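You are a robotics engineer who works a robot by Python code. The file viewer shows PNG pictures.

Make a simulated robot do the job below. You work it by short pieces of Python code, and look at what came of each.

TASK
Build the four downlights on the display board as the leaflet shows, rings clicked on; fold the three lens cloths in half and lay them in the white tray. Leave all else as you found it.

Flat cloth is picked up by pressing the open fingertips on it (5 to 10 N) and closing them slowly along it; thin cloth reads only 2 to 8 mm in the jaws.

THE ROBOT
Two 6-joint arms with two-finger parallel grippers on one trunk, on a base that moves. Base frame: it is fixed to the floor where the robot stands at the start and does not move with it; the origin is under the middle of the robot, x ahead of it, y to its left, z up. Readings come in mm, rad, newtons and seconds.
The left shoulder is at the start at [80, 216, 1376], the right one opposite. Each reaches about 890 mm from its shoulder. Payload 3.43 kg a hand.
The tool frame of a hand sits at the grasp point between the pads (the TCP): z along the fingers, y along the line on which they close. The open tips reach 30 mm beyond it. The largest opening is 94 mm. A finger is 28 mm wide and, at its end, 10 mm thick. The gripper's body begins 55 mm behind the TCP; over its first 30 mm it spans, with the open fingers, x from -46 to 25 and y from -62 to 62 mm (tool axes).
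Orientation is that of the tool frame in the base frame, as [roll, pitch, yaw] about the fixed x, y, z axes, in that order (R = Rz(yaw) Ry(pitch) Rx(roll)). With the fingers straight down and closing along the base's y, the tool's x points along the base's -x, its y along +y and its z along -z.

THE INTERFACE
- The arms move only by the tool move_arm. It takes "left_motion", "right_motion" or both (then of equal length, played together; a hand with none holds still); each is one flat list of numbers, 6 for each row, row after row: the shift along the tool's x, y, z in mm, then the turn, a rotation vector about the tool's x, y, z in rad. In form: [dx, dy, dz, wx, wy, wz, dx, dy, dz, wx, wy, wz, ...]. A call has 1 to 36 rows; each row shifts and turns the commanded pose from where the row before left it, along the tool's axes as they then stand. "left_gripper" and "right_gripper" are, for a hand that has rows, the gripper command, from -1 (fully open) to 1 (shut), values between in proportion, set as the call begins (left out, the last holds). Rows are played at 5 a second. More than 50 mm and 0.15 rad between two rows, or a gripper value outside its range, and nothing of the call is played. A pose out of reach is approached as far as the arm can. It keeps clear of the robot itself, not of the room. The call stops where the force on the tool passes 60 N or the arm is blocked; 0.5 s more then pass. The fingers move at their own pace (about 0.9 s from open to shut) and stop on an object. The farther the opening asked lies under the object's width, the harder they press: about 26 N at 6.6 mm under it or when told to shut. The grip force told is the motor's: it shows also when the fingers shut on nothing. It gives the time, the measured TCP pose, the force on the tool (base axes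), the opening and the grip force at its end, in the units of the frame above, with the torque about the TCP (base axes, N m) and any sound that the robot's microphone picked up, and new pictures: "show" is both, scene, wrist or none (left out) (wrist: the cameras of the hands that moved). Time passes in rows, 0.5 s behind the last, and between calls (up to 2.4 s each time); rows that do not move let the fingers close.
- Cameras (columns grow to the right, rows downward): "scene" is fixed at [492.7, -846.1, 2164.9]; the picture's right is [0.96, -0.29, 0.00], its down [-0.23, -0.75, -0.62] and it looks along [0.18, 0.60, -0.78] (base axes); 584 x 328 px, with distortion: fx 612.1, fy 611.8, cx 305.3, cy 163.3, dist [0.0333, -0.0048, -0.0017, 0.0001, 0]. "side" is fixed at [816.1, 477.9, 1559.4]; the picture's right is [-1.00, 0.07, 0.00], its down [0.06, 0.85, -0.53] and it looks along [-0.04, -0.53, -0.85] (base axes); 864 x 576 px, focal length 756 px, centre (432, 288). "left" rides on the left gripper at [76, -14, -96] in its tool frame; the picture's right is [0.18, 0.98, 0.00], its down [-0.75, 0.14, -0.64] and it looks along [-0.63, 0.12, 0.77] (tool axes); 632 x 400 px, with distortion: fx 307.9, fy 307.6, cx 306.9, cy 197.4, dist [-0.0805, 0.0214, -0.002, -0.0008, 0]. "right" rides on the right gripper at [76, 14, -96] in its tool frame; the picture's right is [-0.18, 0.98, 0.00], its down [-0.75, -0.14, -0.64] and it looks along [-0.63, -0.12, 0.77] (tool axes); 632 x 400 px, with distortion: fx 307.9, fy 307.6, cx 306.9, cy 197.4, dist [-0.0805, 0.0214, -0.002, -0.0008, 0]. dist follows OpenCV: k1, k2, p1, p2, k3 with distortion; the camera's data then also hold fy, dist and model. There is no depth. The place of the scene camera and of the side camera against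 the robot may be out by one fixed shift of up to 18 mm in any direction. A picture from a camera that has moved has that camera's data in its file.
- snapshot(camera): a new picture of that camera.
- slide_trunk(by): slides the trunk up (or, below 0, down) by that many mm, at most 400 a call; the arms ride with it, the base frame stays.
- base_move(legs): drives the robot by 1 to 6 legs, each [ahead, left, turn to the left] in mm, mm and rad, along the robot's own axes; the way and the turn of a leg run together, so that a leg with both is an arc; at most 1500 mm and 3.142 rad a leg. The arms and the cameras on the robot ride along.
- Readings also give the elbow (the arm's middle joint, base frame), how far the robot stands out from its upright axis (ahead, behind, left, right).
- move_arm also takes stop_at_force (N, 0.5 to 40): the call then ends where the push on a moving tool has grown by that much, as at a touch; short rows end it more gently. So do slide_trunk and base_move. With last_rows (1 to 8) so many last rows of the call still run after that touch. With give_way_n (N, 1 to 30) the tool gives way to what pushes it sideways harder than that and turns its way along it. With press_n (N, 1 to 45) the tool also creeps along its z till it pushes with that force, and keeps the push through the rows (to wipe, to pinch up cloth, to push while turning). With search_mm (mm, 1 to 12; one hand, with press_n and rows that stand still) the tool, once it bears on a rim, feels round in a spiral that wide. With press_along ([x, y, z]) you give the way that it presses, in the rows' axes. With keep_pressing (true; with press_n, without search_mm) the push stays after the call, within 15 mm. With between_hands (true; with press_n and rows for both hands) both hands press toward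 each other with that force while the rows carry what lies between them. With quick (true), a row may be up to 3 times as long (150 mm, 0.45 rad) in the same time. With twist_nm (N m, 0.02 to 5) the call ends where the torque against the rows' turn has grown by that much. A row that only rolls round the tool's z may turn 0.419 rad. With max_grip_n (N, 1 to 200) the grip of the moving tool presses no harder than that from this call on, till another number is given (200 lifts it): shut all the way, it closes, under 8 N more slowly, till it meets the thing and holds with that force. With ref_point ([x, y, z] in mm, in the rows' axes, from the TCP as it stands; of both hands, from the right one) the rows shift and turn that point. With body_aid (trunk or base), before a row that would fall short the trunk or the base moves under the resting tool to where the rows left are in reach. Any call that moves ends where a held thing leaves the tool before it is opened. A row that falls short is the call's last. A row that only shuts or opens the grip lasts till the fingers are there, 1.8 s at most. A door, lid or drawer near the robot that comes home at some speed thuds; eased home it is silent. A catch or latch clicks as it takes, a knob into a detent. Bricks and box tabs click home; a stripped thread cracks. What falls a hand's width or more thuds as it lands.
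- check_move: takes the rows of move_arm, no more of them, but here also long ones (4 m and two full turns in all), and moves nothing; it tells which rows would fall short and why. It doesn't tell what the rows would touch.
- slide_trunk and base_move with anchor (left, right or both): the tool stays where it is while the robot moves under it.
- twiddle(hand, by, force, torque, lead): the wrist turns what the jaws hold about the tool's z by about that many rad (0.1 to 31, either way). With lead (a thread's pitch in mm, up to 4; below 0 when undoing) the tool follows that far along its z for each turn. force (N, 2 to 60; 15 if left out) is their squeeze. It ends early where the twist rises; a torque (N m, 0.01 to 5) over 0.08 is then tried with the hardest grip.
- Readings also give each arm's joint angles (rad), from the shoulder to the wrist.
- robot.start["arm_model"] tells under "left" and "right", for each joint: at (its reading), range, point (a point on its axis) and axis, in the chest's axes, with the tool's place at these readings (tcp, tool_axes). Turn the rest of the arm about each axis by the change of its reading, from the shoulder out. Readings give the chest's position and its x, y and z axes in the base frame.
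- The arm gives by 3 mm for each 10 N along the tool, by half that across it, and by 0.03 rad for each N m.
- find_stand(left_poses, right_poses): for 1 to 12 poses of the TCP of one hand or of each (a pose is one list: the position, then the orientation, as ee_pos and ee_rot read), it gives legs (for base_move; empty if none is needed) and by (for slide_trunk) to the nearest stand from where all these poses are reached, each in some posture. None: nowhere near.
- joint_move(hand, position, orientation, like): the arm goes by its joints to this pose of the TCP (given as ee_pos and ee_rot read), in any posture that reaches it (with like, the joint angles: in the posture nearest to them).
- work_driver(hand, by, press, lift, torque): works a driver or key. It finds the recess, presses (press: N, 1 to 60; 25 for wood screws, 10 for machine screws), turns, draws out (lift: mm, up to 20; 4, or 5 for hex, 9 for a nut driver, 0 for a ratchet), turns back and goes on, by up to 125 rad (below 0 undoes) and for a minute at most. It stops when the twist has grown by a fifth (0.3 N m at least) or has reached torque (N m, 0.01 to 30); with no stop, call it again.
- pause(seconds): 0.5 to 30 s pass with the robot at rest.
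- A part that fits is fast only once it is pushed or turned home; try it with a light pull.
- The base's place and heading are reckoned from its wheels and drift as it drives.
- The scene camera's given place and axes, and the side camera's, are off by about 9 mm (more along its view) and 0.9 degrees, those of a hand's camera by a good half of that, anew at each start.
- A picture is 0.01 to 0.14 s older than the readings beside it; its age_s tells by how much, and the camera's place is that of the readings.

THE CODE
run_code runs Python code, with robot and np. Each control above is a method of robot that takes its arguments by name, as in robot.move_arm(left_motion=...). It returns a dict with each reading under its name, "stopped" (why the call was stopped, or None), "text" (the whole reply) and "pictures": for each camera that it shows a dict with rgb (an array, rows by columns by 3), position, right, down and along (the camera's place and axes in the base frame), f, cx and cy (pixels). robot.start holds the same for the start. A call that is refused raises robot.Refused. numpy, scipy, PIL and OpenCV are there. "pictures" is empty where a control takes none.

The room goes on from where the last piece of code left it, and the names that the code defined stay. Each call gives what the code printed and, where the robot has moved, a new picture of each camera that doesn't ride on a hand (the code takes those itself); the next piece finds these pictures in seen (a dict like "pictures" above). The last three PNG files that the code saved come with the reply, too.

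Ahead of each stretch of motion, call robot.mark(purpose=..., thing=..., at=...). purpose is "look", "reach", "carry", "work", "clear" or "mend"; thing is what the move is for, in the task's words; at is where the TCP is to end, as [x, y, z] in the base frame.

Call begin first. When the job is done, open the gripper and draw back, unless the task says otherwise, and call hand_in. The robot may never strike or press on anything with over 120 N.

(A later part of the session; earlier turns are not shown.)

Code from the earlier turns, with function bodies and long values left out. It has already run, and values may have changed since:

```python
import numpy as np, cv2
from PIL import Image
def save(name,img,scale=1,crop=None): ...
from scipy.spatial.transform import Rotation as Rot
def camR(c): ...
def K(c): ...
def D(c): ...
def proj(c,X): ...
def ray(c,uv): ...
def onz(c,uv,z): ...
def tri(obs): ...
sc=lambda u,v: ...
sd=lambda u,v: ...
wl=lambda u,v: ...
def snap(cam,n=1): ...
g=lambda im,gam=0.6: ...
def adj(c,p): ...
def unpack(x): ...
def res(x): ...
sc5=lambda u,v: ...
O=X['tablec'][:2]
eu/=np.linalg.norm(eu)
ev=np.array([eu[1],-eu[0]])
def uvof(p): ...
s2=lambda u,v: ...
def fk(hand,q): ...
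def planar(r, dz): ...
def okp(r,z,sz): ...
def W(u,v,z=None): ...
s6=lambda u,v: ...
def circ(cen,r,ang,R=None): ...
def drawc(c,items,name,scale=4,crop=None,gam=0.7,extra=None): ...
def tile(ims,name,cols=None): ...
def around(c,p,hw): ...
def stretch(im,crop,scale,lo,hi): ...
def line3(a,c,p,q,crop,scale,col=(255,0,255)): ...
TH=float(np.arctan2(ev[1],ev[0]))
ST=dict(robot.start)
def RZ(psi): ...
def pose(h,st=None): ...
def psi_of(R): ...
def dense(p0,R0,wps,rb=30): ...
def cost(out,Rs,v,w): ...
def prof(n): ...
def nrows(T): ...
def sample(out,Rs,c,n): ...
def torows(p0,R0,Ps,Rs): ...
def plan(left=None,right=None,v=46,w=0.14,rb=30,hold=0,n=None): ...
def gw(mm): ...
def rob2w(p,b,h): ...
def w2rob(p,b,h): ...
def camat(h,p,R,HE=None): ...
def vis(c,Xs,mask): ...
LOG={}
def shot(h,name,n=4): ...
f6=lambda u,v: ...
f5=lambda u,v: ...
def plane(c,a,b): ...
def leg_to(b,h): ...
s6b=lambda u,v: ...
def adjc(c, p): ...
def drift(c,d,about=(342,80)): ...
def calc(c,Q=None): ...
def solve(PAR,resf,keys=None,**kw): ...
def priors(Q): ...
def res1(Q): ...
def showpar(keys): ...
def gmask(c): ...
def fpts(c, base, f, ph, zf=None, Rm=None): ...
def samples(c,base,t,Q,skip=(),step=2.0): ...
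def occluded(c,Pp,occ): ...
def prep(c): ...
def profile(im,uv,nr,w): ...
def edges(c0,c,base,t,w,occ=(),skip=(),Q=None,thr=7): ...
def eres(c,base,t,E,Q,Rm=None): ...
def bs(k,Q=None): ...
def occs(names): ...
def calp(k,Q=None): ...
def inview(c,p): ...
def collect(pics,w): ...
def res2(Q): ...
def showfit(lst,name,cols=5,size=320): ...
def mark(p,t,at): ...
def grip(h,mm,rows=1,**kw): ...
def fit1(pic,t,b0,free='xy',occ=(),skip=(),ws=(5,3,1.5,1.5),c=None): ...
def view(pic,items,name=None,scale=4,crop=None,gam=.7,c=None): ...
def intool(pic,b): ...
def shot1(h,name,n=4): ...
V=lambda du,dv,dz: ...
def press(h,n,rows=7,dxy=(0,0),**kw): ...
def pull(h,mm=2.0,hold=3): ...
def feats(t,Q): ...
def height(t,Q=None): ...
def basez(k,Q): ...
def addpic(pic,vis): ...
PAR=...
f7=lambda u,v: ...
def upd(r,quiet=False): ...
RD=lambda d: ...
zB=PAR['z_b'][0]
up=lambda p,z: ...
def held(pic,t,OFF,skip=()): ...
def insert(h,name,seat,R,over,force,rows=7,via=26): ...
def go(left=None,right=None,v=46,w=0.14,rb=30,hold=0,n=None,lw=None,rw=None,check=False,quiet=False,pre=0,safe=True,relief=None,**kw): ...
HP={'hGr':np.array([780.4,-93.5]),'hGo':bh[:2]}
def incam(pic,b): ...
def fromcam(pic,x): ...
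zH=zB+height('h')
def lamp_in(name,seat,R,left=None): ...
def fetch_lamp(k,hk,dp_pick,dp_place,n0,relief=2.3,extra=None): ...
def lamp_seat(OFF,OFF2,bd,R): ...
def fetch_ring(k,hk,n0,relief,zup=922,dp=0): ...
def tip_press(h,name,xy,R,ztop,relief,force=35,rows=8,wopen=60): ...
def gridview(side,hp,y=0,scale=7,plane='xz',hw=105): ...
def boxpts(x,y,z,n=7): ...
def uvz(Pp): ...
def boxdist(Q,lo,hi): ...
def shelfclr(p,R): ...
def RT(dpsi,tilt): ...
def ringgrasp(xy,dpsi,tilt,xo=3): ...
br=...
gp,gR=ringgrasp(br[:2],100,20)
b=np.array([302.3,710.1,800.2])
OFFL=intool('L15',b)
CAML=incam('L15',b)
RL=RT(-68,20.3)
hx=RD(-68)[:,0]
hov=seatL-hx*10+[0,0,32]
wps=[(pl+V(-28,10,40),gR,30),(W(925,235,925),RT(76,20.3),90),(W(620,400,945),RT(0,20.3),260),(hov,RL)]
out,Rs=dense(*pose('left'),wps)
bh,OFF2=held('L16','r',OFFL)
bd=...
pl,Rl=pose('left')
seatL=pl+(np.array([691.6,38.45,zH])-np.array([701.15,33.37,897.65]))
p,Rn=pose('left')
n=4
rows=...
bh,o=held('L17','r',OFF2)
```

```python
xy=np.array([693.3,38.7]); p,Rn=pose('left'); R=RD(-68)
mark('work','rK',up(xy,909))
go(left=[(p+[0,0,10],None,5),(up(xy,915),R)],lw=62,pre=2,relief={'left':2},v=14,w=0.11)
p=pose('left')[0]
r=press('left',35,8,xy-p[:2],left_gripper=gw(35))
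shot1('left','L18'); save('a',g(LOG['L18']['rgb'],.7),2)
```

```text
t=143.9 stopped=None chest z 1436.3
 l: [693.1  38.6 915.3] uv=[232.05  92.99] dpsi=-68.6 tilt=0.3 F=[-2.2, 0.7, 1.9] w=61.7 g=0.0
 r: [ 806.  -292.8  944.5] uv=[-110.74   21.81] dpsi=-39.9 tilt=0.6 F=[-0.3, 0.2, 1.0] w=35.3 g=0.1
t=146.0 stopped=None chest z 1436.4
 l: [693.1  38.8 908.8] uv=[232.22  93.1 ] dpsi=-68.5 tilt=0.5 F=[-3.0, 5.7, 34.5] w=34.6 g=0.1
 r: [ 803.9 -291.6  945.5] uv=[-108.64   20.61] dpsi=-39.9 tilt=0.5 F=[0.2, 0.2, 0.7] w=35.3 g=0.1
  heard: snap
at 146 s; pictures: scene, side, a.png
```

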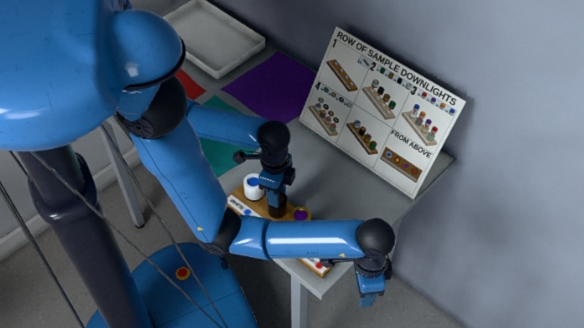

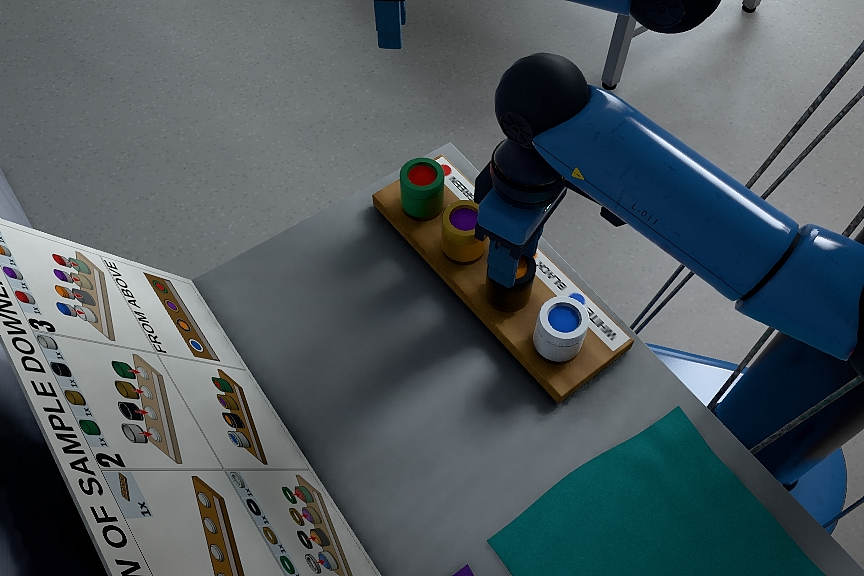

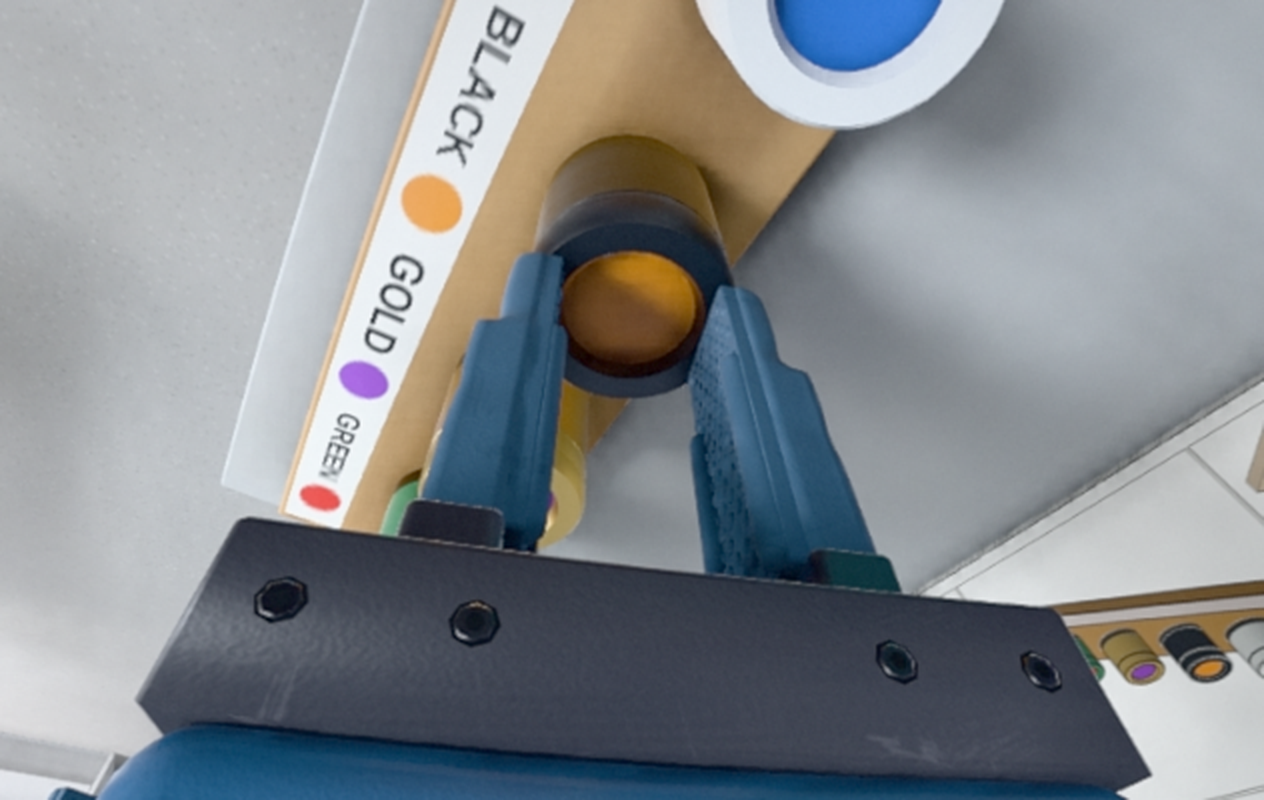

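```python
def topview(c,ur,vr,z,res=1.0,gam=.7,grid=50,mask=None):
    us=np.arange(ur[1],ur[0],-res); vs=np.arange(vr[1],vr[0],-res); U,Vv=np.meshgrid(us,vs)
    G=np.c_[(O+U.reshape(-1,1)*eu+Vv.reshape(-1,1)*ev),np.full(U.size,z)]
    d=G-c['position']; ok=(d@c['along'])>0.55*np.linalg.norm(d,axis=1)
    uv=proj(c,G); uv[~ok]=-10; uv=uv.reshape(*U.shape,2).astype(np.float32)
    src=g(c['rgb'],gam).astype(np.float32)
    im=cv2.remap(src,uv[...,0],uv[...,1],cv2.INTER_CUBIC).clip(0,255).astype(np.uint8)
    if grid:
        for u in range(int(np.ceil(ur[0]/grid)*grid),int(ur[1])+1,grid):
            x=int((ur[1]-u)/res); cv2.putText(im,str(u),(x-14,12),0,.42,(255,255,0),1)
            for v in range(int(np.ceil(vr[0]/grid)*grid),int(vr[1])+1,grid):
                y=int((vr[1]-v)/res); cv2.drawMarker(im,(x,y),(255,255,0),cv2.MARKER_CROSS,5)
        for v in range(int(np.ceil(vr[0]/grid)*grid),int(vr[1])+1,grid): cv2.putText(im,str(v),(2,int((vr[1]-v)/res)+4),0,.42,(255,255,0),1)
    return im
Image.fromarray(topview(calp('SC'),(380,1130),(-30,600),801.5,0.5)).save('a.png')
Image.fromarray(topview(calp('L1'),(380,900),(100,600),801.5,0.5)).save('b.png')
cs=calp('SC'); c1=calp('L1'); c3=calp('L3'); c2=calp('L2')
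print('tray near-right top',[ (uvof(q),q[2]) for q in [tri([(cs,s6b(822,428)),(c1,wl(1510,385))])[0]]])
print('tray far-right top',[ (uvof(q),q[2]) for q in [tri([(cs,s6b(1112,236)),(c1,wl(1428,652))])[0]]])
print('tray near-left top',[ (uvof(q),q[2]) for q in [tri([(cs,s6b(421,156)),(c3,wl(722,632))])[0]]])
print('leg',uvof(onz(cs,sc(420,678),0)),uvof(onz(c2,wl(771,64),0)))
```

```text
tray near-right top [(array([726.56, 327.35]), np.float64(834.742910470849))]
tray far-right top [(array([732.88, 541.72]), np.float64(829.6705333370187))]
tray near-left top [(array([1077.27,  336.43]), np.float64(809.9580197558176))]
leg [994.17  29.76] [988.52  32.89]
at 146 s; pictures: a.png, b.png
```

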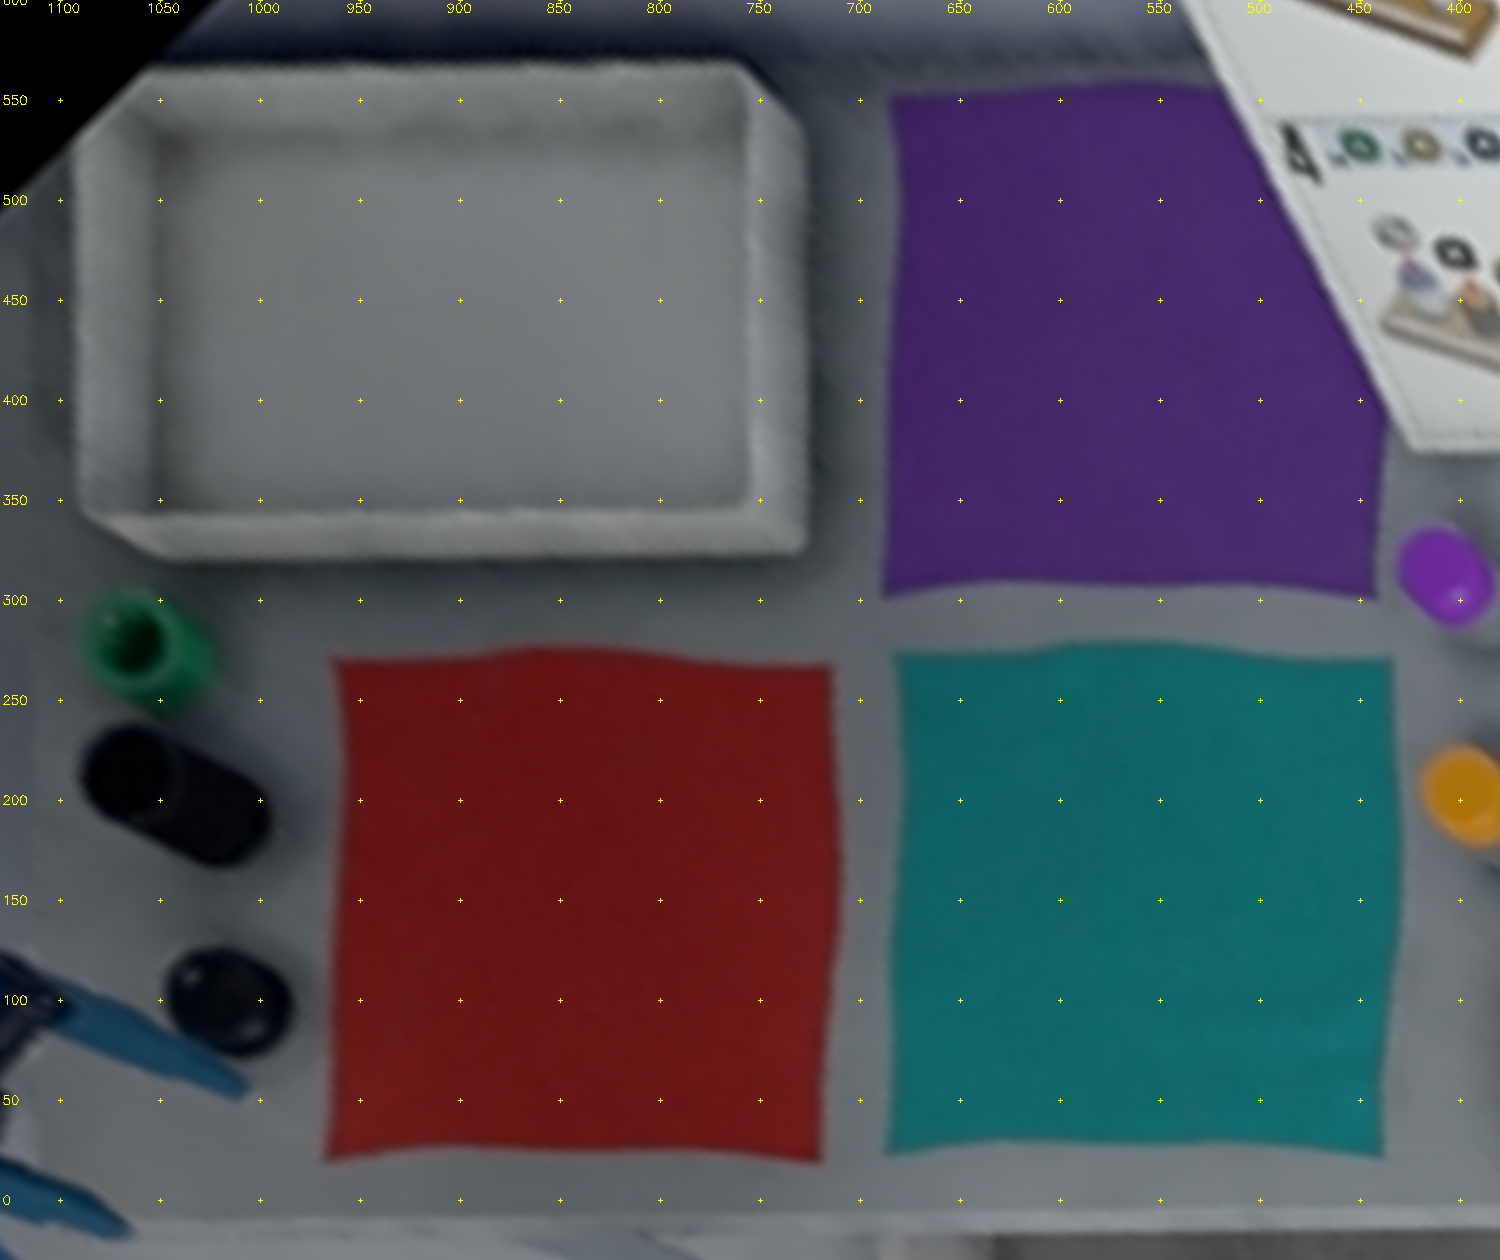

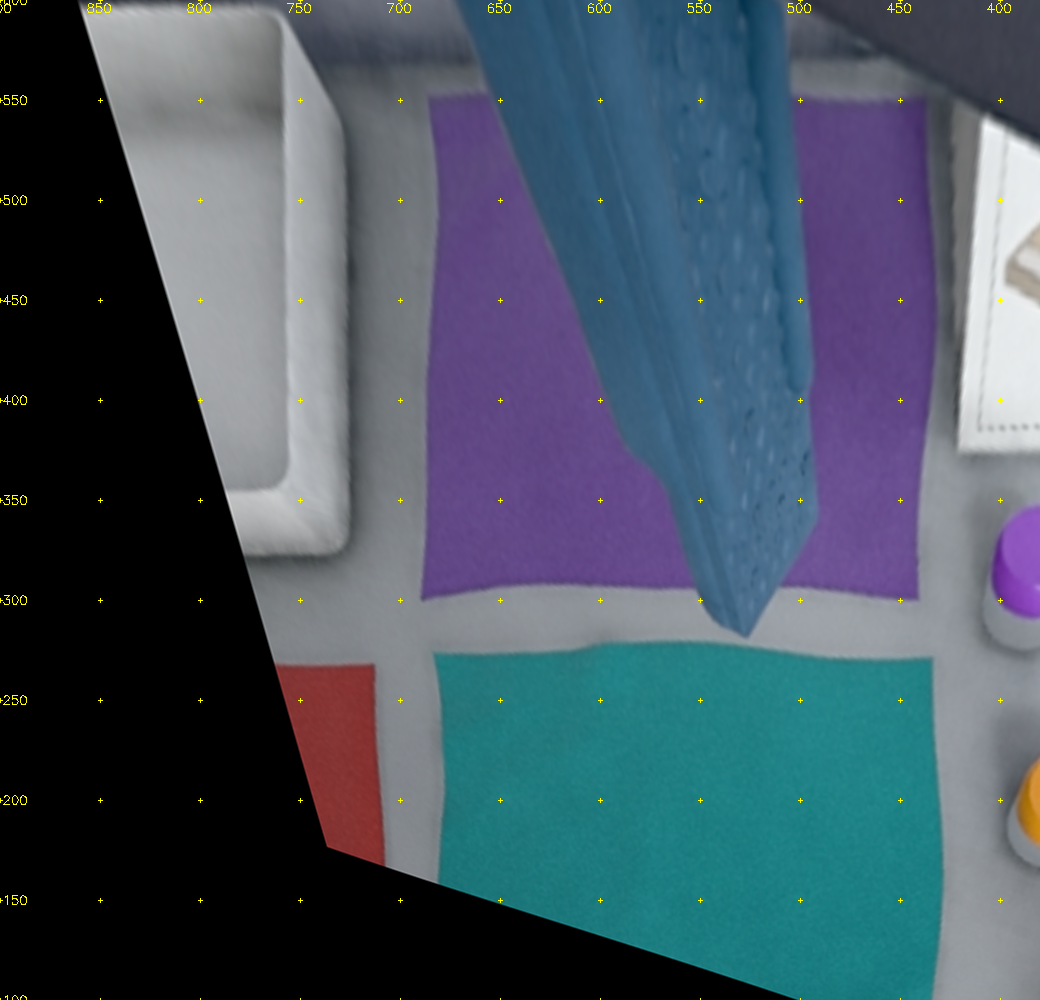

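```python
TIP=31.0
def RC(al,dpsi=-90): return RD(dpsi)@Rot.from_euler('x',-np.radians(al)).as_matrix()
def tipw(u,v,z,al=0,rb=None):
    R=RC(al); w=(W(u,v,z)-TIP*R[:,2],R); return w if rb is None else w+(rb,)
print(uvof(O+RC(40)[:2,2]),RC(40)[:,2],uvof(O+RC(0)[:2,0]))
CL={'teal':((452,147),(660,149)),'red':((732,144),(940,146)),'purple':((478,426),(664,427))}
def emu(wp,bn,hn,dz):
    x,y,hh=ST['robot x, y, heading']; p=rob2w(w2rob(wp[0],bn,hn),np.array([x,y]),hh)+[0,0,dz]
    return (p,Rot.from_euler('z',hh-hn).as_matrix()@wp[1])+tuple(wp[2:])
def traj(k,side,uc=880,vt=515):
    (ur,vr),(ul,vl)=CL[k]; u0,v0=(ur,vr) if side==0 else (ul,vl); ce=(ur+ul)/2+(-11 if k=='purple' else 0); u1=u0-ce+uc
    f=lambda s:u0+(u1-u0)*s
    if k=='purple': mid=[tipw(u0,v0,870,0),tipw(f(.1),v0+5,925,15),tipw(f(.5),v0+40,948,30)]
    else: mid=[tipw(u0,v0,870,0),tipw(u0,v0+25,905,5),tipw(f(.2),250,935,15),tipw(f(.55),380,950,30)]
    return [tipw(u0,v0,865),tipw(u0,v0,801)]+mid+[tipw(u1,vt,940,40),tipw(u1,vt,895,40),tipw(u1,vt-65,870,40),tipw(u1,vt-107,818,40),tipw(u1,vt-160,885,40)]
def chk(L,Rr):
    m={}
    for h,w in(('left',L),('right',Rr)):
        p0,R0=pose(h); m[h+'_motion']=torows(p0,R0,[x[0] for x in w],[x[1] for x in w])
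    return robot.check_move(**m)['text']
for (bu,bv,hh,sz) in[(650,-185,0,1400),(650,-185,5,1385)]:
  bn=W(bu,bv); hn=TH+np.radians(hh); dz=1436.3-sz
  for k in CL:
    pre=[[emu(tipw(*CL['teal'][s],865),bn,hn,dz)] for s in(0,1)]
    Rr=pre[0]+[emu(w,bn,hn,dz) for w in traj(k,0)]; L=pre[1]+[emu(w,bn,hn,dz) for w in traj(k,1)]
    print((bu,bv,hh,sz),k,chk(L,Rr))
```

```text
[-0.    0.64] [ 0.55  0.33 -0.77] [1. 0.]
(650, -185, 0, 1400) teal every row is in reach
(650, -185, 0, 1400) red every row is in reach
(650, -185, 0, 1400) purple every row is in reach
(650, -185, 5, 1385) teal every row is in reach
(650, -185, 5, 1385) red every row is in reach
(650, -185, 5, 1385) purple left hand would fall short: row 3 (row 3: the arm is stretched; short by 14.0 mm and 0.0 rad; another posture of the arm reaches the last pose; with body_aid the robot looks for a place from which the rows are in reach)
at 146 s; pictures: scene, side
```

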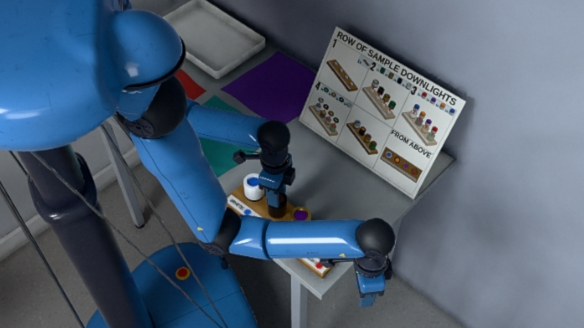

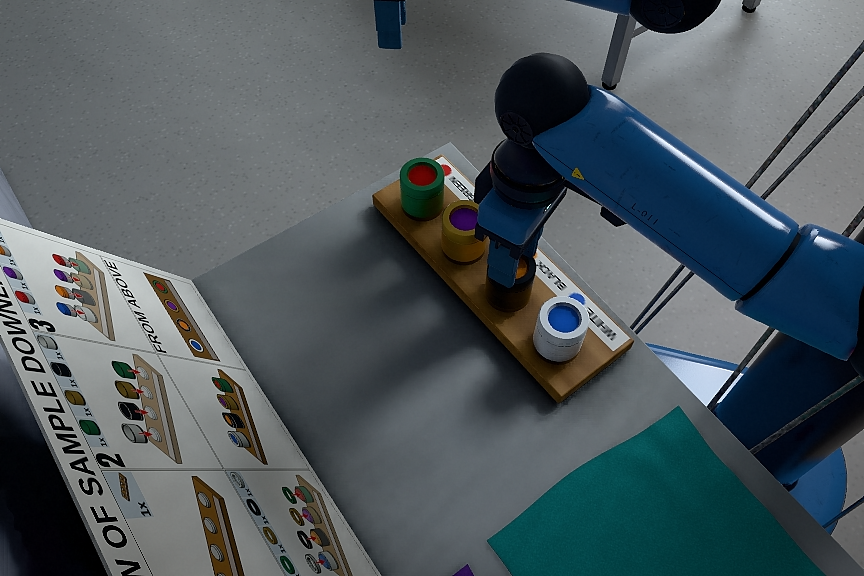

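```python
bn=W(650,-185); hn=TH
Lw=emu(tipw(*CL['teal'][1],908),bn,hn,0); Rw=emu(tipw(*CL['teal'][0],908),bn,hn,0); print(uvof(Lw[0]),uvof(Rw[0]))
pl,Rl=pose('left')
mark('reach','teal lens cloth',W(660,149,832))
go(left=[(up(pl,939),None,18),Lw],right=[Rw],pre=1,relief={'left':14},lw=56,rw=56,v=42)
lg=leg_to(bn,hn); print(lg)
r=upd(robot.base_move(legs=[lg])); print(r['robot x, y, heading'],uvof(r['robot x, y, heading']),r['stands out'])
CUR=2
for k in('left','right'): shot1(k,k[0].upper()+'40')
shot1('side','S40'); shot1('scene','C40')
save('a',g(LOG['L40']['rgb'],.8),2); save('b',g(LOG['R40']['rgb'],.8),2)
```

```text
[339.93 128.15] [145.6   53.96]
t=148.8 stopped=None chest z 1436.3
 l: [668.2 149.2 938.8] uv=[339.95 127.76] dpsi=-110.2 tilt=0.3 F=[1.4, -1.6, 0.3] w=55.4 g=0.1
 r: [705.1 -56.7 938.1] uv=[143.87  54.9 ] dpsi=-110.3 tilt=0.4 F=[-1.0, -1.8, 0.0] w=56.1 g=0.0
[-32.61603259529557, 201.88812715712083, 0.3551086437709194]
t=151.2 stopped=None chest z 1436.3
 l: [519.2 442.1 938.8] uv=[667.93 148.29] dpsi=-89.0 tilt=0.3 F=[1.3, -0.7, 2.4] w=55.4 g=0.1
 r: [628.2 263.  938.7] uv=[458.29 151.14] dpsi=-89.2 tilt=0.1 F=[-0.1, -0.2, 0.5] w=56.1 g=0.0
[242.7, 261.4, 0.552] [ 652.83 -181.67] [380.0, 360.0, 380.0, 370.0]
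at 151 s; pictures: scene, side, a.png, b.png
```

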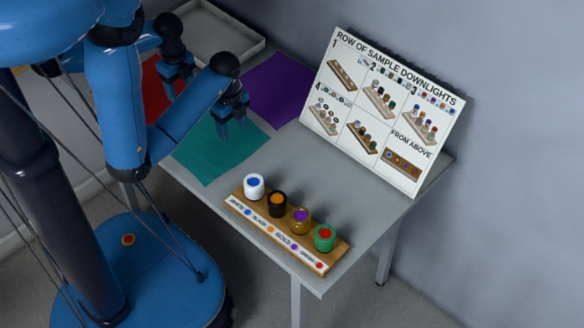

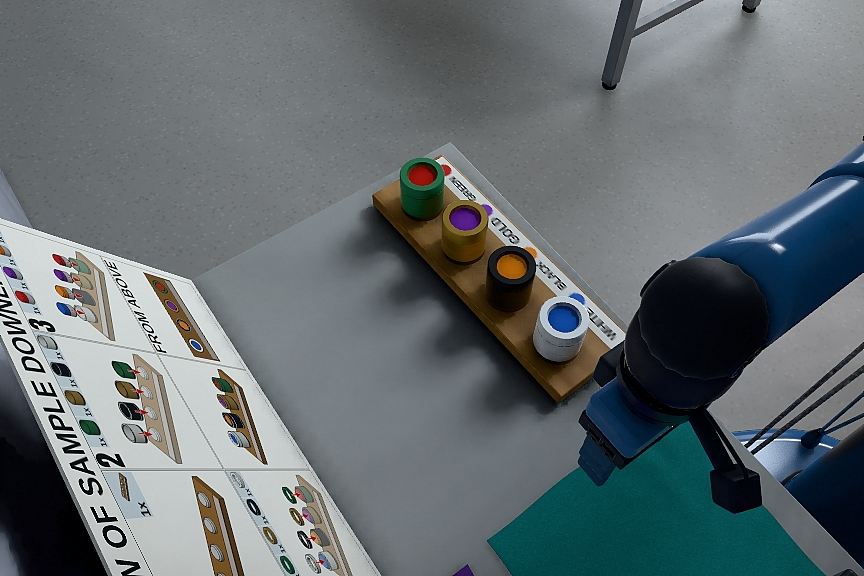

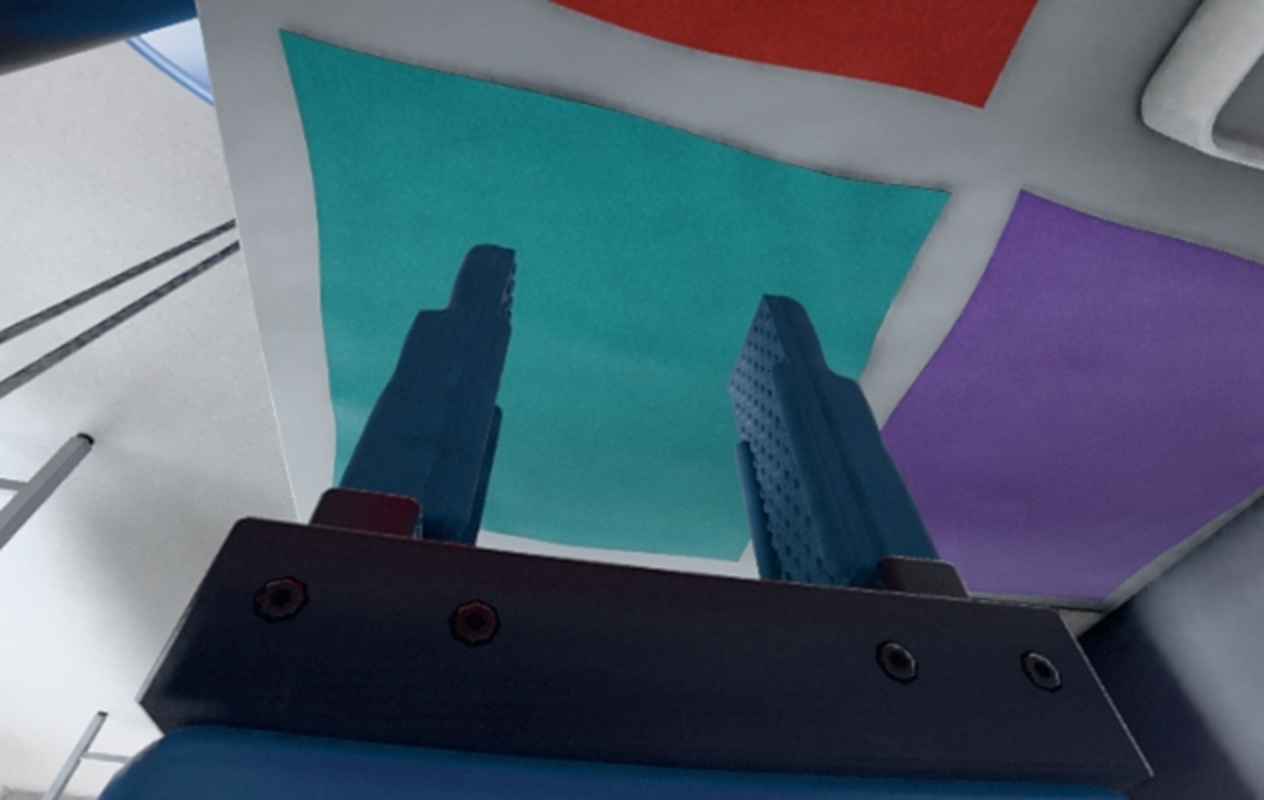

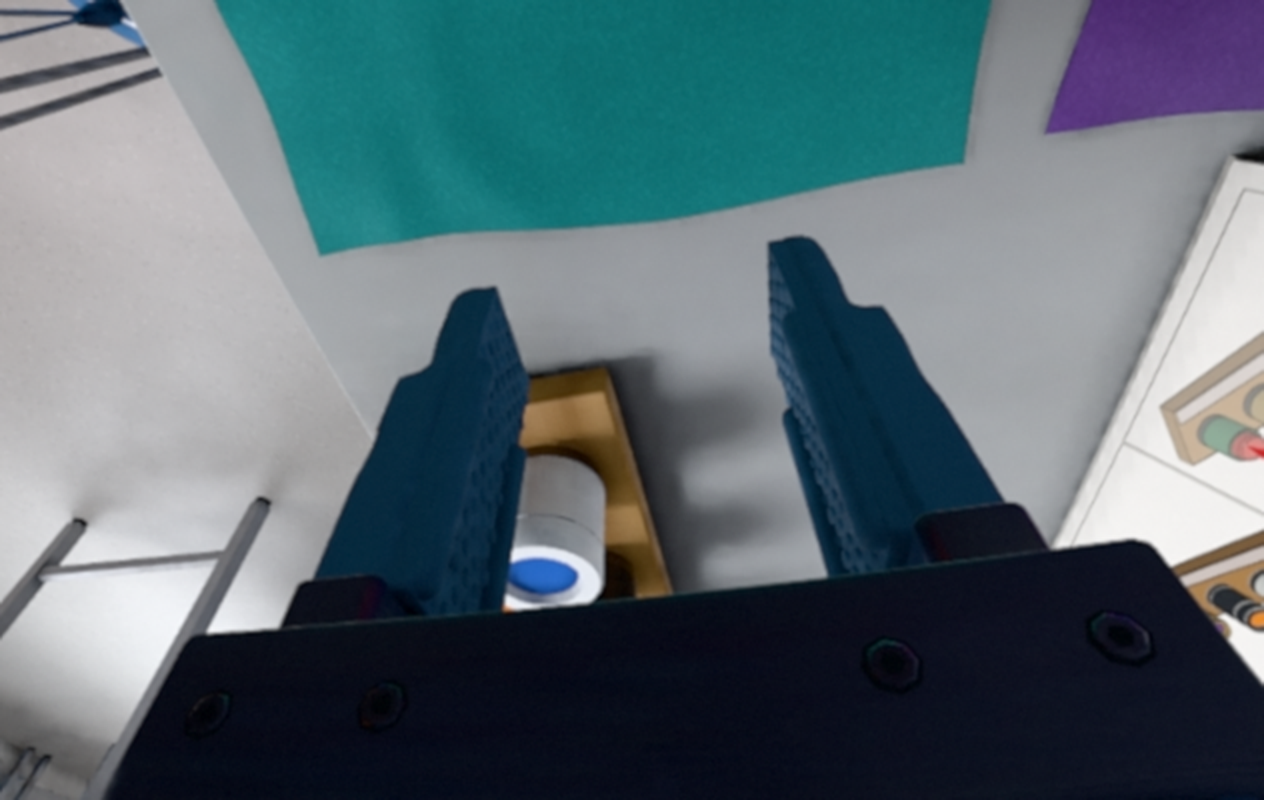

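```python
w2=lambda u,v:((u+.5)/2-.5,(v+.5)/2-.5)
obs=[('L40','teal1',w2(279,29)),('L40','teal4',w2(950,193)),('L40','pur2',w2(1021,189)),('L40','red4',w2(985,107)),('L40','tealc',w2(739,561)),('R40','teal2',w2(320,255)),('R40','tealc',w2(965,163)),('R40','purplec',w2(1045,134)),('R40','leafc',w2(1230,156))]
A=[];B=[]
for pic,k,uv in obs:
    q=onz(calc(LOG[pic]),uv,801.5 if k!='leafc' else 802.5); A.append(PAR['p_'+k]); B.append(q[:2]); print(pic,k,uvof(q),uvof(q)-uvof(PAR['p_'+k]))
A=np.array(A);B=np.array(B); a0,b0_=A.mean(0),B.mean(0); Aa=A-a0; Bb=B-b0_
dth=np.arctan2((Aa[:,0]*Bb[:,1]-Aa[:,1]*Bb[:,0]).sum(),(Aa*Bb).sum()); R2=Rot.from_euler('z',dth).as_matrix()[:2,:2]
print('drift',b0_-a0,np.degrees(dth),np.abs(Aa@R2.T-Bb).max())
cs=calc(LOG['S40']); its=[]
for k in HP:
    bh,e,n=fit1('S40','h',up(HP[k],zB),'xy',skip=(0,1,2)); br,e2,n2=fit1('S40','r',up(bh,zH),'z',skip=(2,3)); print(k,bh,e,n,'ring bottom',br[2],e2,n2); its+=[('r',br)]
view('S40',its,'a',gam=.6);
```

```text
L40 teal1 [690.99  21.38] [ 3.71 -1.98]
L40 teal4 [686.45 272.74] [ 2.5  -1.37]
L40 pur2 [694.67 299.92] [ 5.08 -0.31]
L40 red4 [718.6  268.46] [5.4  0.44]
L40 tealc [440.3  271.41] [ 6.44 -0.09]
R40 teal2 [442.18  23.1 ] [3.14 3.25]
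R40 tealc [438.28 273.98] [4.41 2.48]
R40 purplec [445.03 301.87] [3.44 0.75]
R40 leafc [426.98 375.14] [ 5.28 -0.05]
drift [-1.93  3.95] 0.35327554109584025 2.28042375634098
hGr [779.93 -93.44 821.94] 0.63 60 ring bottom 863.3307795002731 0.3 53
hGo [736.83 -27.46 821.94] 0.48 72 ring bottom 862.9185276729365 0.44 54
hW [648.52 105.97 821.94] 0.48 59 ring bottom 862.9783014033356 0.33 57
hK [693.3   38.94 821.94] 0.5 60 ring bottom 863.4300836674494 0.29 58
at 151 s; pictures: a.png
```

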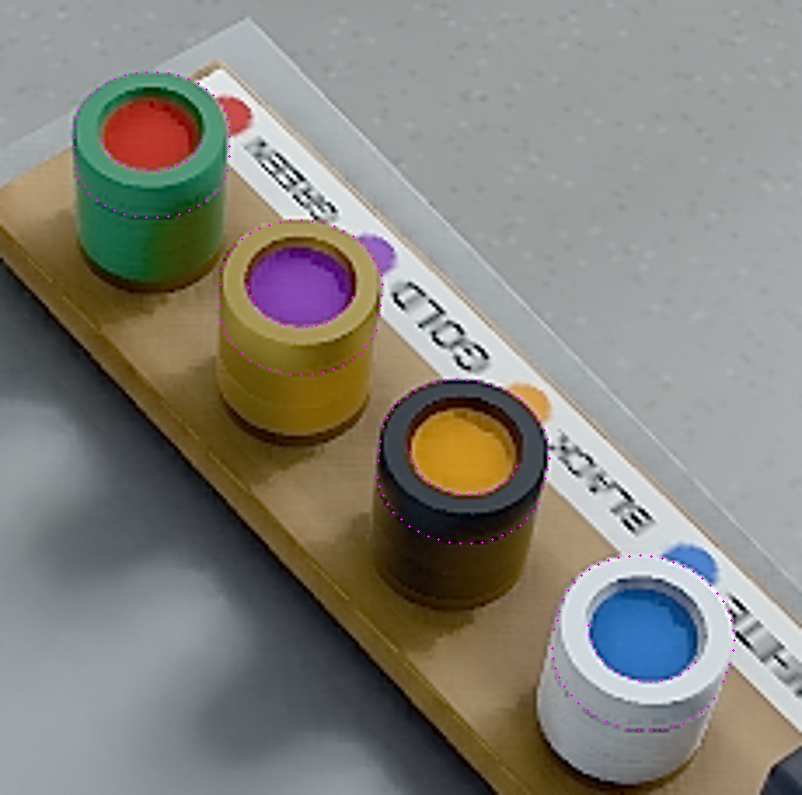

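```python
O_old,eu_old,ev_old,TH_old=O.copy(),eu.copy(),ev.copy(),TH
O=R2@(O-a0)+b0_; eu=R2@eu; ev=R2@ev; TH=TH+dth
DR=(a0.copy(),b0_.copy(),dth)
def calc(c,Q=None):
    Q=Q or PAR; c2=adjc(c,Q['cam_'+c['hand']])
    if c['hand'] in('scene','side'): c2=drift(c2,np.r_[DR[1]-DR[0],DR[2]],DR[0])
    return c2
mark('reach','teal lens cloth',tipw(*CL['teal'][1],801)[0])
upd(robot.slide_trunk(by=-36))
CL['teal']=((452,147.5),(660,148.5))
def both(fR,fL,**kw): return go(left=fL,right=fR,**kw)
(ur,vr),(ul,vl)=CL['teal']
both([tipw(ur,vr,835),tipw(ur,vr,806)],[tipw(ul,vl,835),tipw(ul,vl,806)],v=22)
def still(n,**kw): return upd(robot.move_arm(left_motion=[0.]*6*n,right_motion=[0.]*6*n,**kw))
F0={h:np.array(ST[h+'_wrist_force']) for h in('left','right')}
mark('work','teal lens cloth',tipw(ul,vl,801)[0])
r=still(5,press_n=7); print(r.get('left_mean force'),r.get('right_mean force'))
def pics2(n,scale=1.3,crop=None):
    a=shot1('left','L%d'%n); b=shot1('right','R%d'%n)
    tile([drawc(a,[],None,scale,crop,.7),drawc(b,[],None,scale,crop,.7)],'a')
pics2(41)
```

```text
t=152.3 stopped=None chest z 1400.9
 l: [520.6 440.4 902.9] uv=[661.9  148.98] dpsi=-89.5 tilt=0.4 F=[1.0, -0.8, 0.2] w=55.4 g=0.1
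 r: [629.7 261.2 902.5] uv=[452.11 150.57] dpsi=-89.6 tilt=0.1 F=[-0.6, 0.6, 1.0] w=56.1 g=0.1
t=153.8 stopped=None chest z 1400.9
 l: [520.9 438.9 836.4] uv=[660.46 148.47] dpsi=-89.9 tilt=0.2 F=[-0.6, -1.8, 0.4] w=55.4 g=0.1
 r: [626.8 259.9 837. ] uv=[452.49 147.42] dpsi=-90.1 tilt=0.0 F=[0.4, -1.0, 1.4] w=56.1 g=0.1
t=155.1 stopped=None chest z 1401.0
 l: [521.1 438.8 831.5] uv=[660.27 148.59] dpsi=-89.9 tilt=0.1 F=[-0.4, -0.7, 6.5] w=55.4 g=0.0
 r: [626.5 259.7 831.9] uv=[452.47 147.06] dpsi=-90.1 tilt=0.1 F=[0.6, -1.1, 3.6] w=56.1 g=0.1
[-0.34, -1.32, 3.09] [0.1, -0.81, 1.33]
at 155 s; pictures: scene, side, a.png
```

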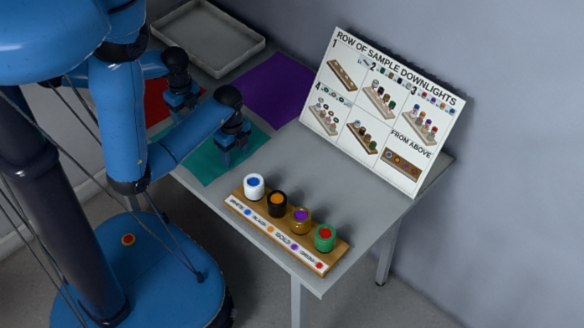

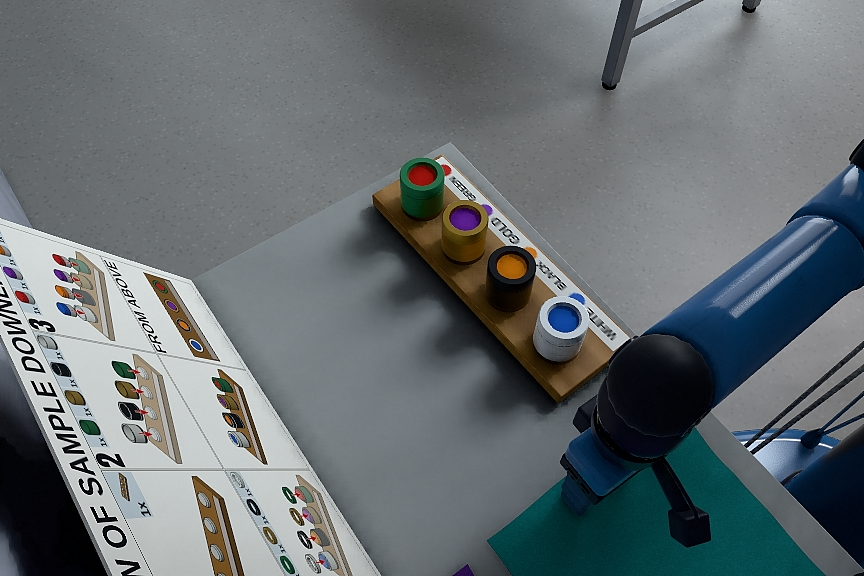

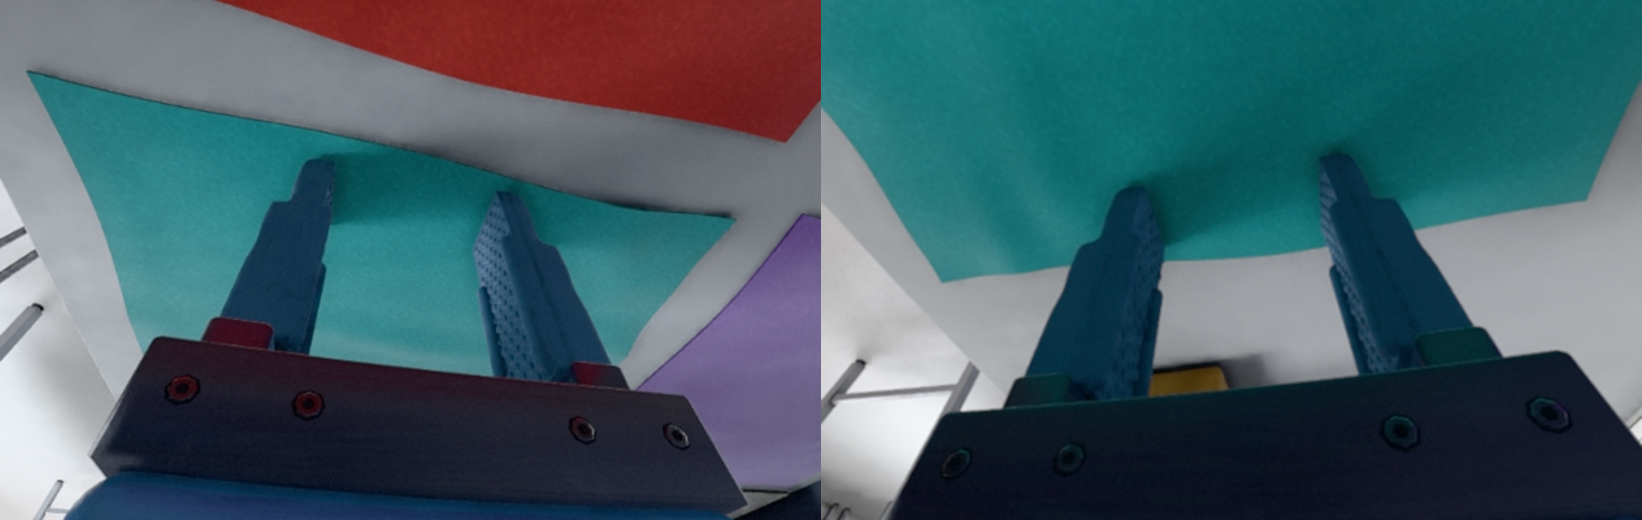

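```python
r=still(3,press_n=8)
r=still(8,press_n=8,left_gripper=1.0,right_gripper=1.0,max_grip_n=25)
pics2(42)
```

```text
t=156.0 stopped=None chest z 1401.0
 l: [521.1 438.8 831.5] uv=[660.27 148.59] dpsi=-89.9 tilt=0.1 F=[0.0, -0.8, 6.1] w=55.4 g=0.0
 r: [626.5 259.8 831.7] uv=[452.55 147.11] dpsi=-90.1 tilt=0.1 F=[0.2, -1.4, 9.1] w=56.1 g=0.0
t=162.6 stopped=None chest z 1400.9
 l: [519.7 437.7 831.4] uv=[660.05 146.82] dpsi=-89.7 tilt=0.1 F=[-4.1, -0.9, 8.0] w=3.0 g=6.2
 r: [626.4 260.2 831.9] uv=[452.95 147.23] dpsi=-90.1 tilt=0.4 F=[1.8, 0.1, 7.8] w=6.3 g=21.0
at 163 s; pictures: scene, side, a.png
```

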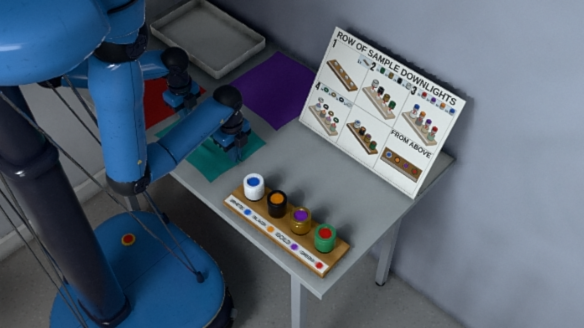

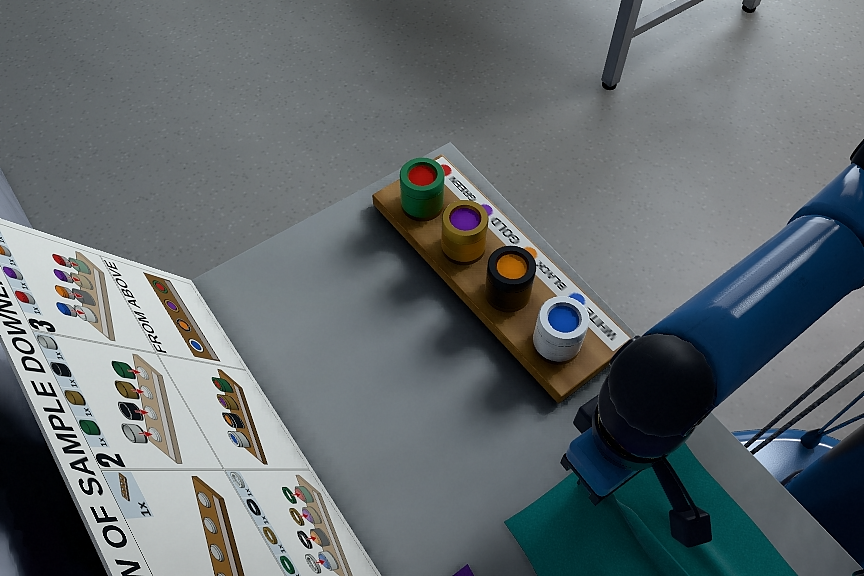

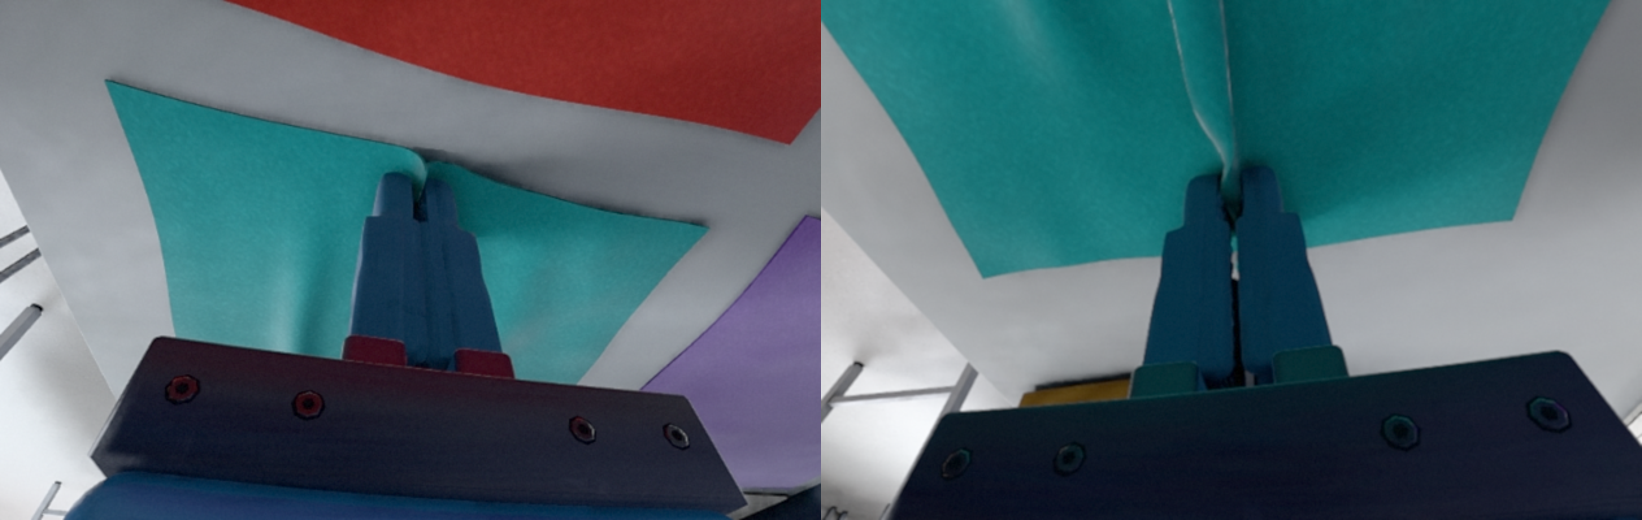

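```python
f13=lambda u,v,o=0:((u-o+.5)/1.3-.5,(v+.5)/1.3-.5)
for pic,ps in(('L42',[f13(105,79),f13(710,227)]),('R42',[f13(984,278,821),f13(1513,219,821)])):
    print(pic,[uvof(onz(calc(LOG[pic]),p,801.5)) for p in ps],uvof(LOG[pic]['tcp']))
tile([drawc(LOG['L42'],[],None,7,(270,90,380,200),.6),drawc(LOG['R42'],[],None,7,(260,90,370,200),.6)],'a')
print(ST['text'][-400:])
```

```text
L42 [array([688.69,  43.96]), array([676.55, 264.23])] [660.05 146.82]
R42 [array([438.71,  42.58]), array([429.55, 247.68])] [452.95 147.23]
0.0, 1044.0]
left joints allow a turn about the tool's z of: [2.094, -3.84]
right joints allow a turn about the tool's z of: [1.222, -4.538]
trunk travel left (down, up): [-732.0, 108.0]
robot x, y, heading: [242.9, 261.1, 0.55]
stands out: [380.0, 360.0, 380.0, 370.0]
chest position: [240.2, 262.7, 1400.9]
chest axes: [[0.8532, 0.5216, 0.0012], [-0.5216, 0.8532, -0.0003], [-0.0011, -0.0004, 1.0]]
at 163 s; pictures: a.png
```

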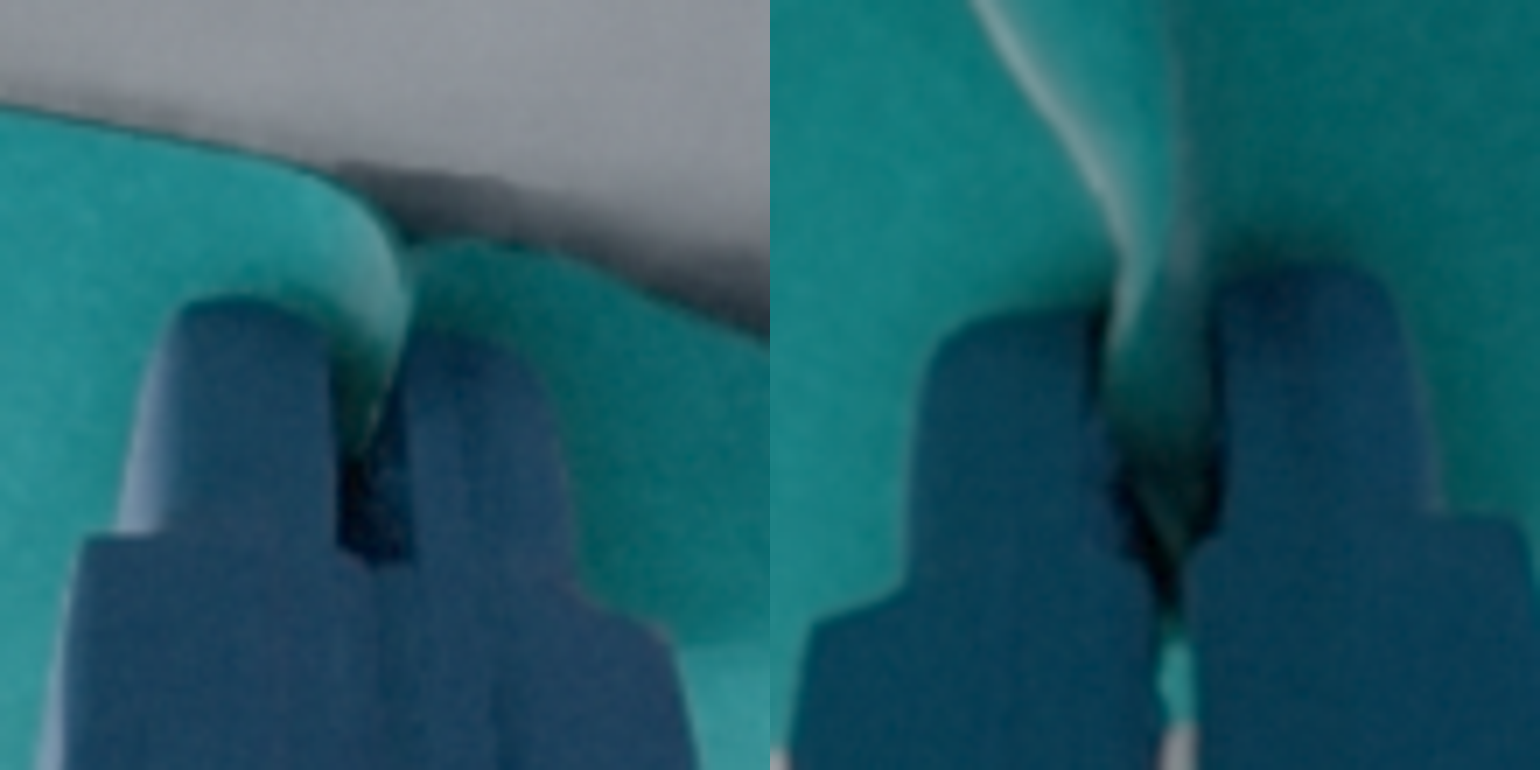

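```python
def tips(h):
    p,R=pose(h); q=p+TIP*R[:,2]; return np.r_[uvof(q),q[2]]
a,b=tips('right'),tips('left')
mark('work','teal lens cloth',tipw(b[0],b[1],845)[0])
both([tipw(a[0],147.2,843)],[tipw(b[0],147.2,843)],v=14,pre=2,relief={'left':2,'right':2},lw=0,rw=0,max_grip_n=200)
pics2(43)
```

```text
t=164.4 stopped=None chest z 1400.9
 l: [521.1 438.6 873.6] uv=[660.1  148.48] dpsi=-90.3 tilt=0.1 F=[-0.8, -2.1, -0.8] w=2.6 g=5.8
 r: [626.9 260.  873.3] uv=[452.52 147.55] dpsi=-90.1 tilt=0.5 F=[-1.2, 0.3, -0.6] w=2.6 g=11.6
at 164 s; pictures: scene, side, a.png
```

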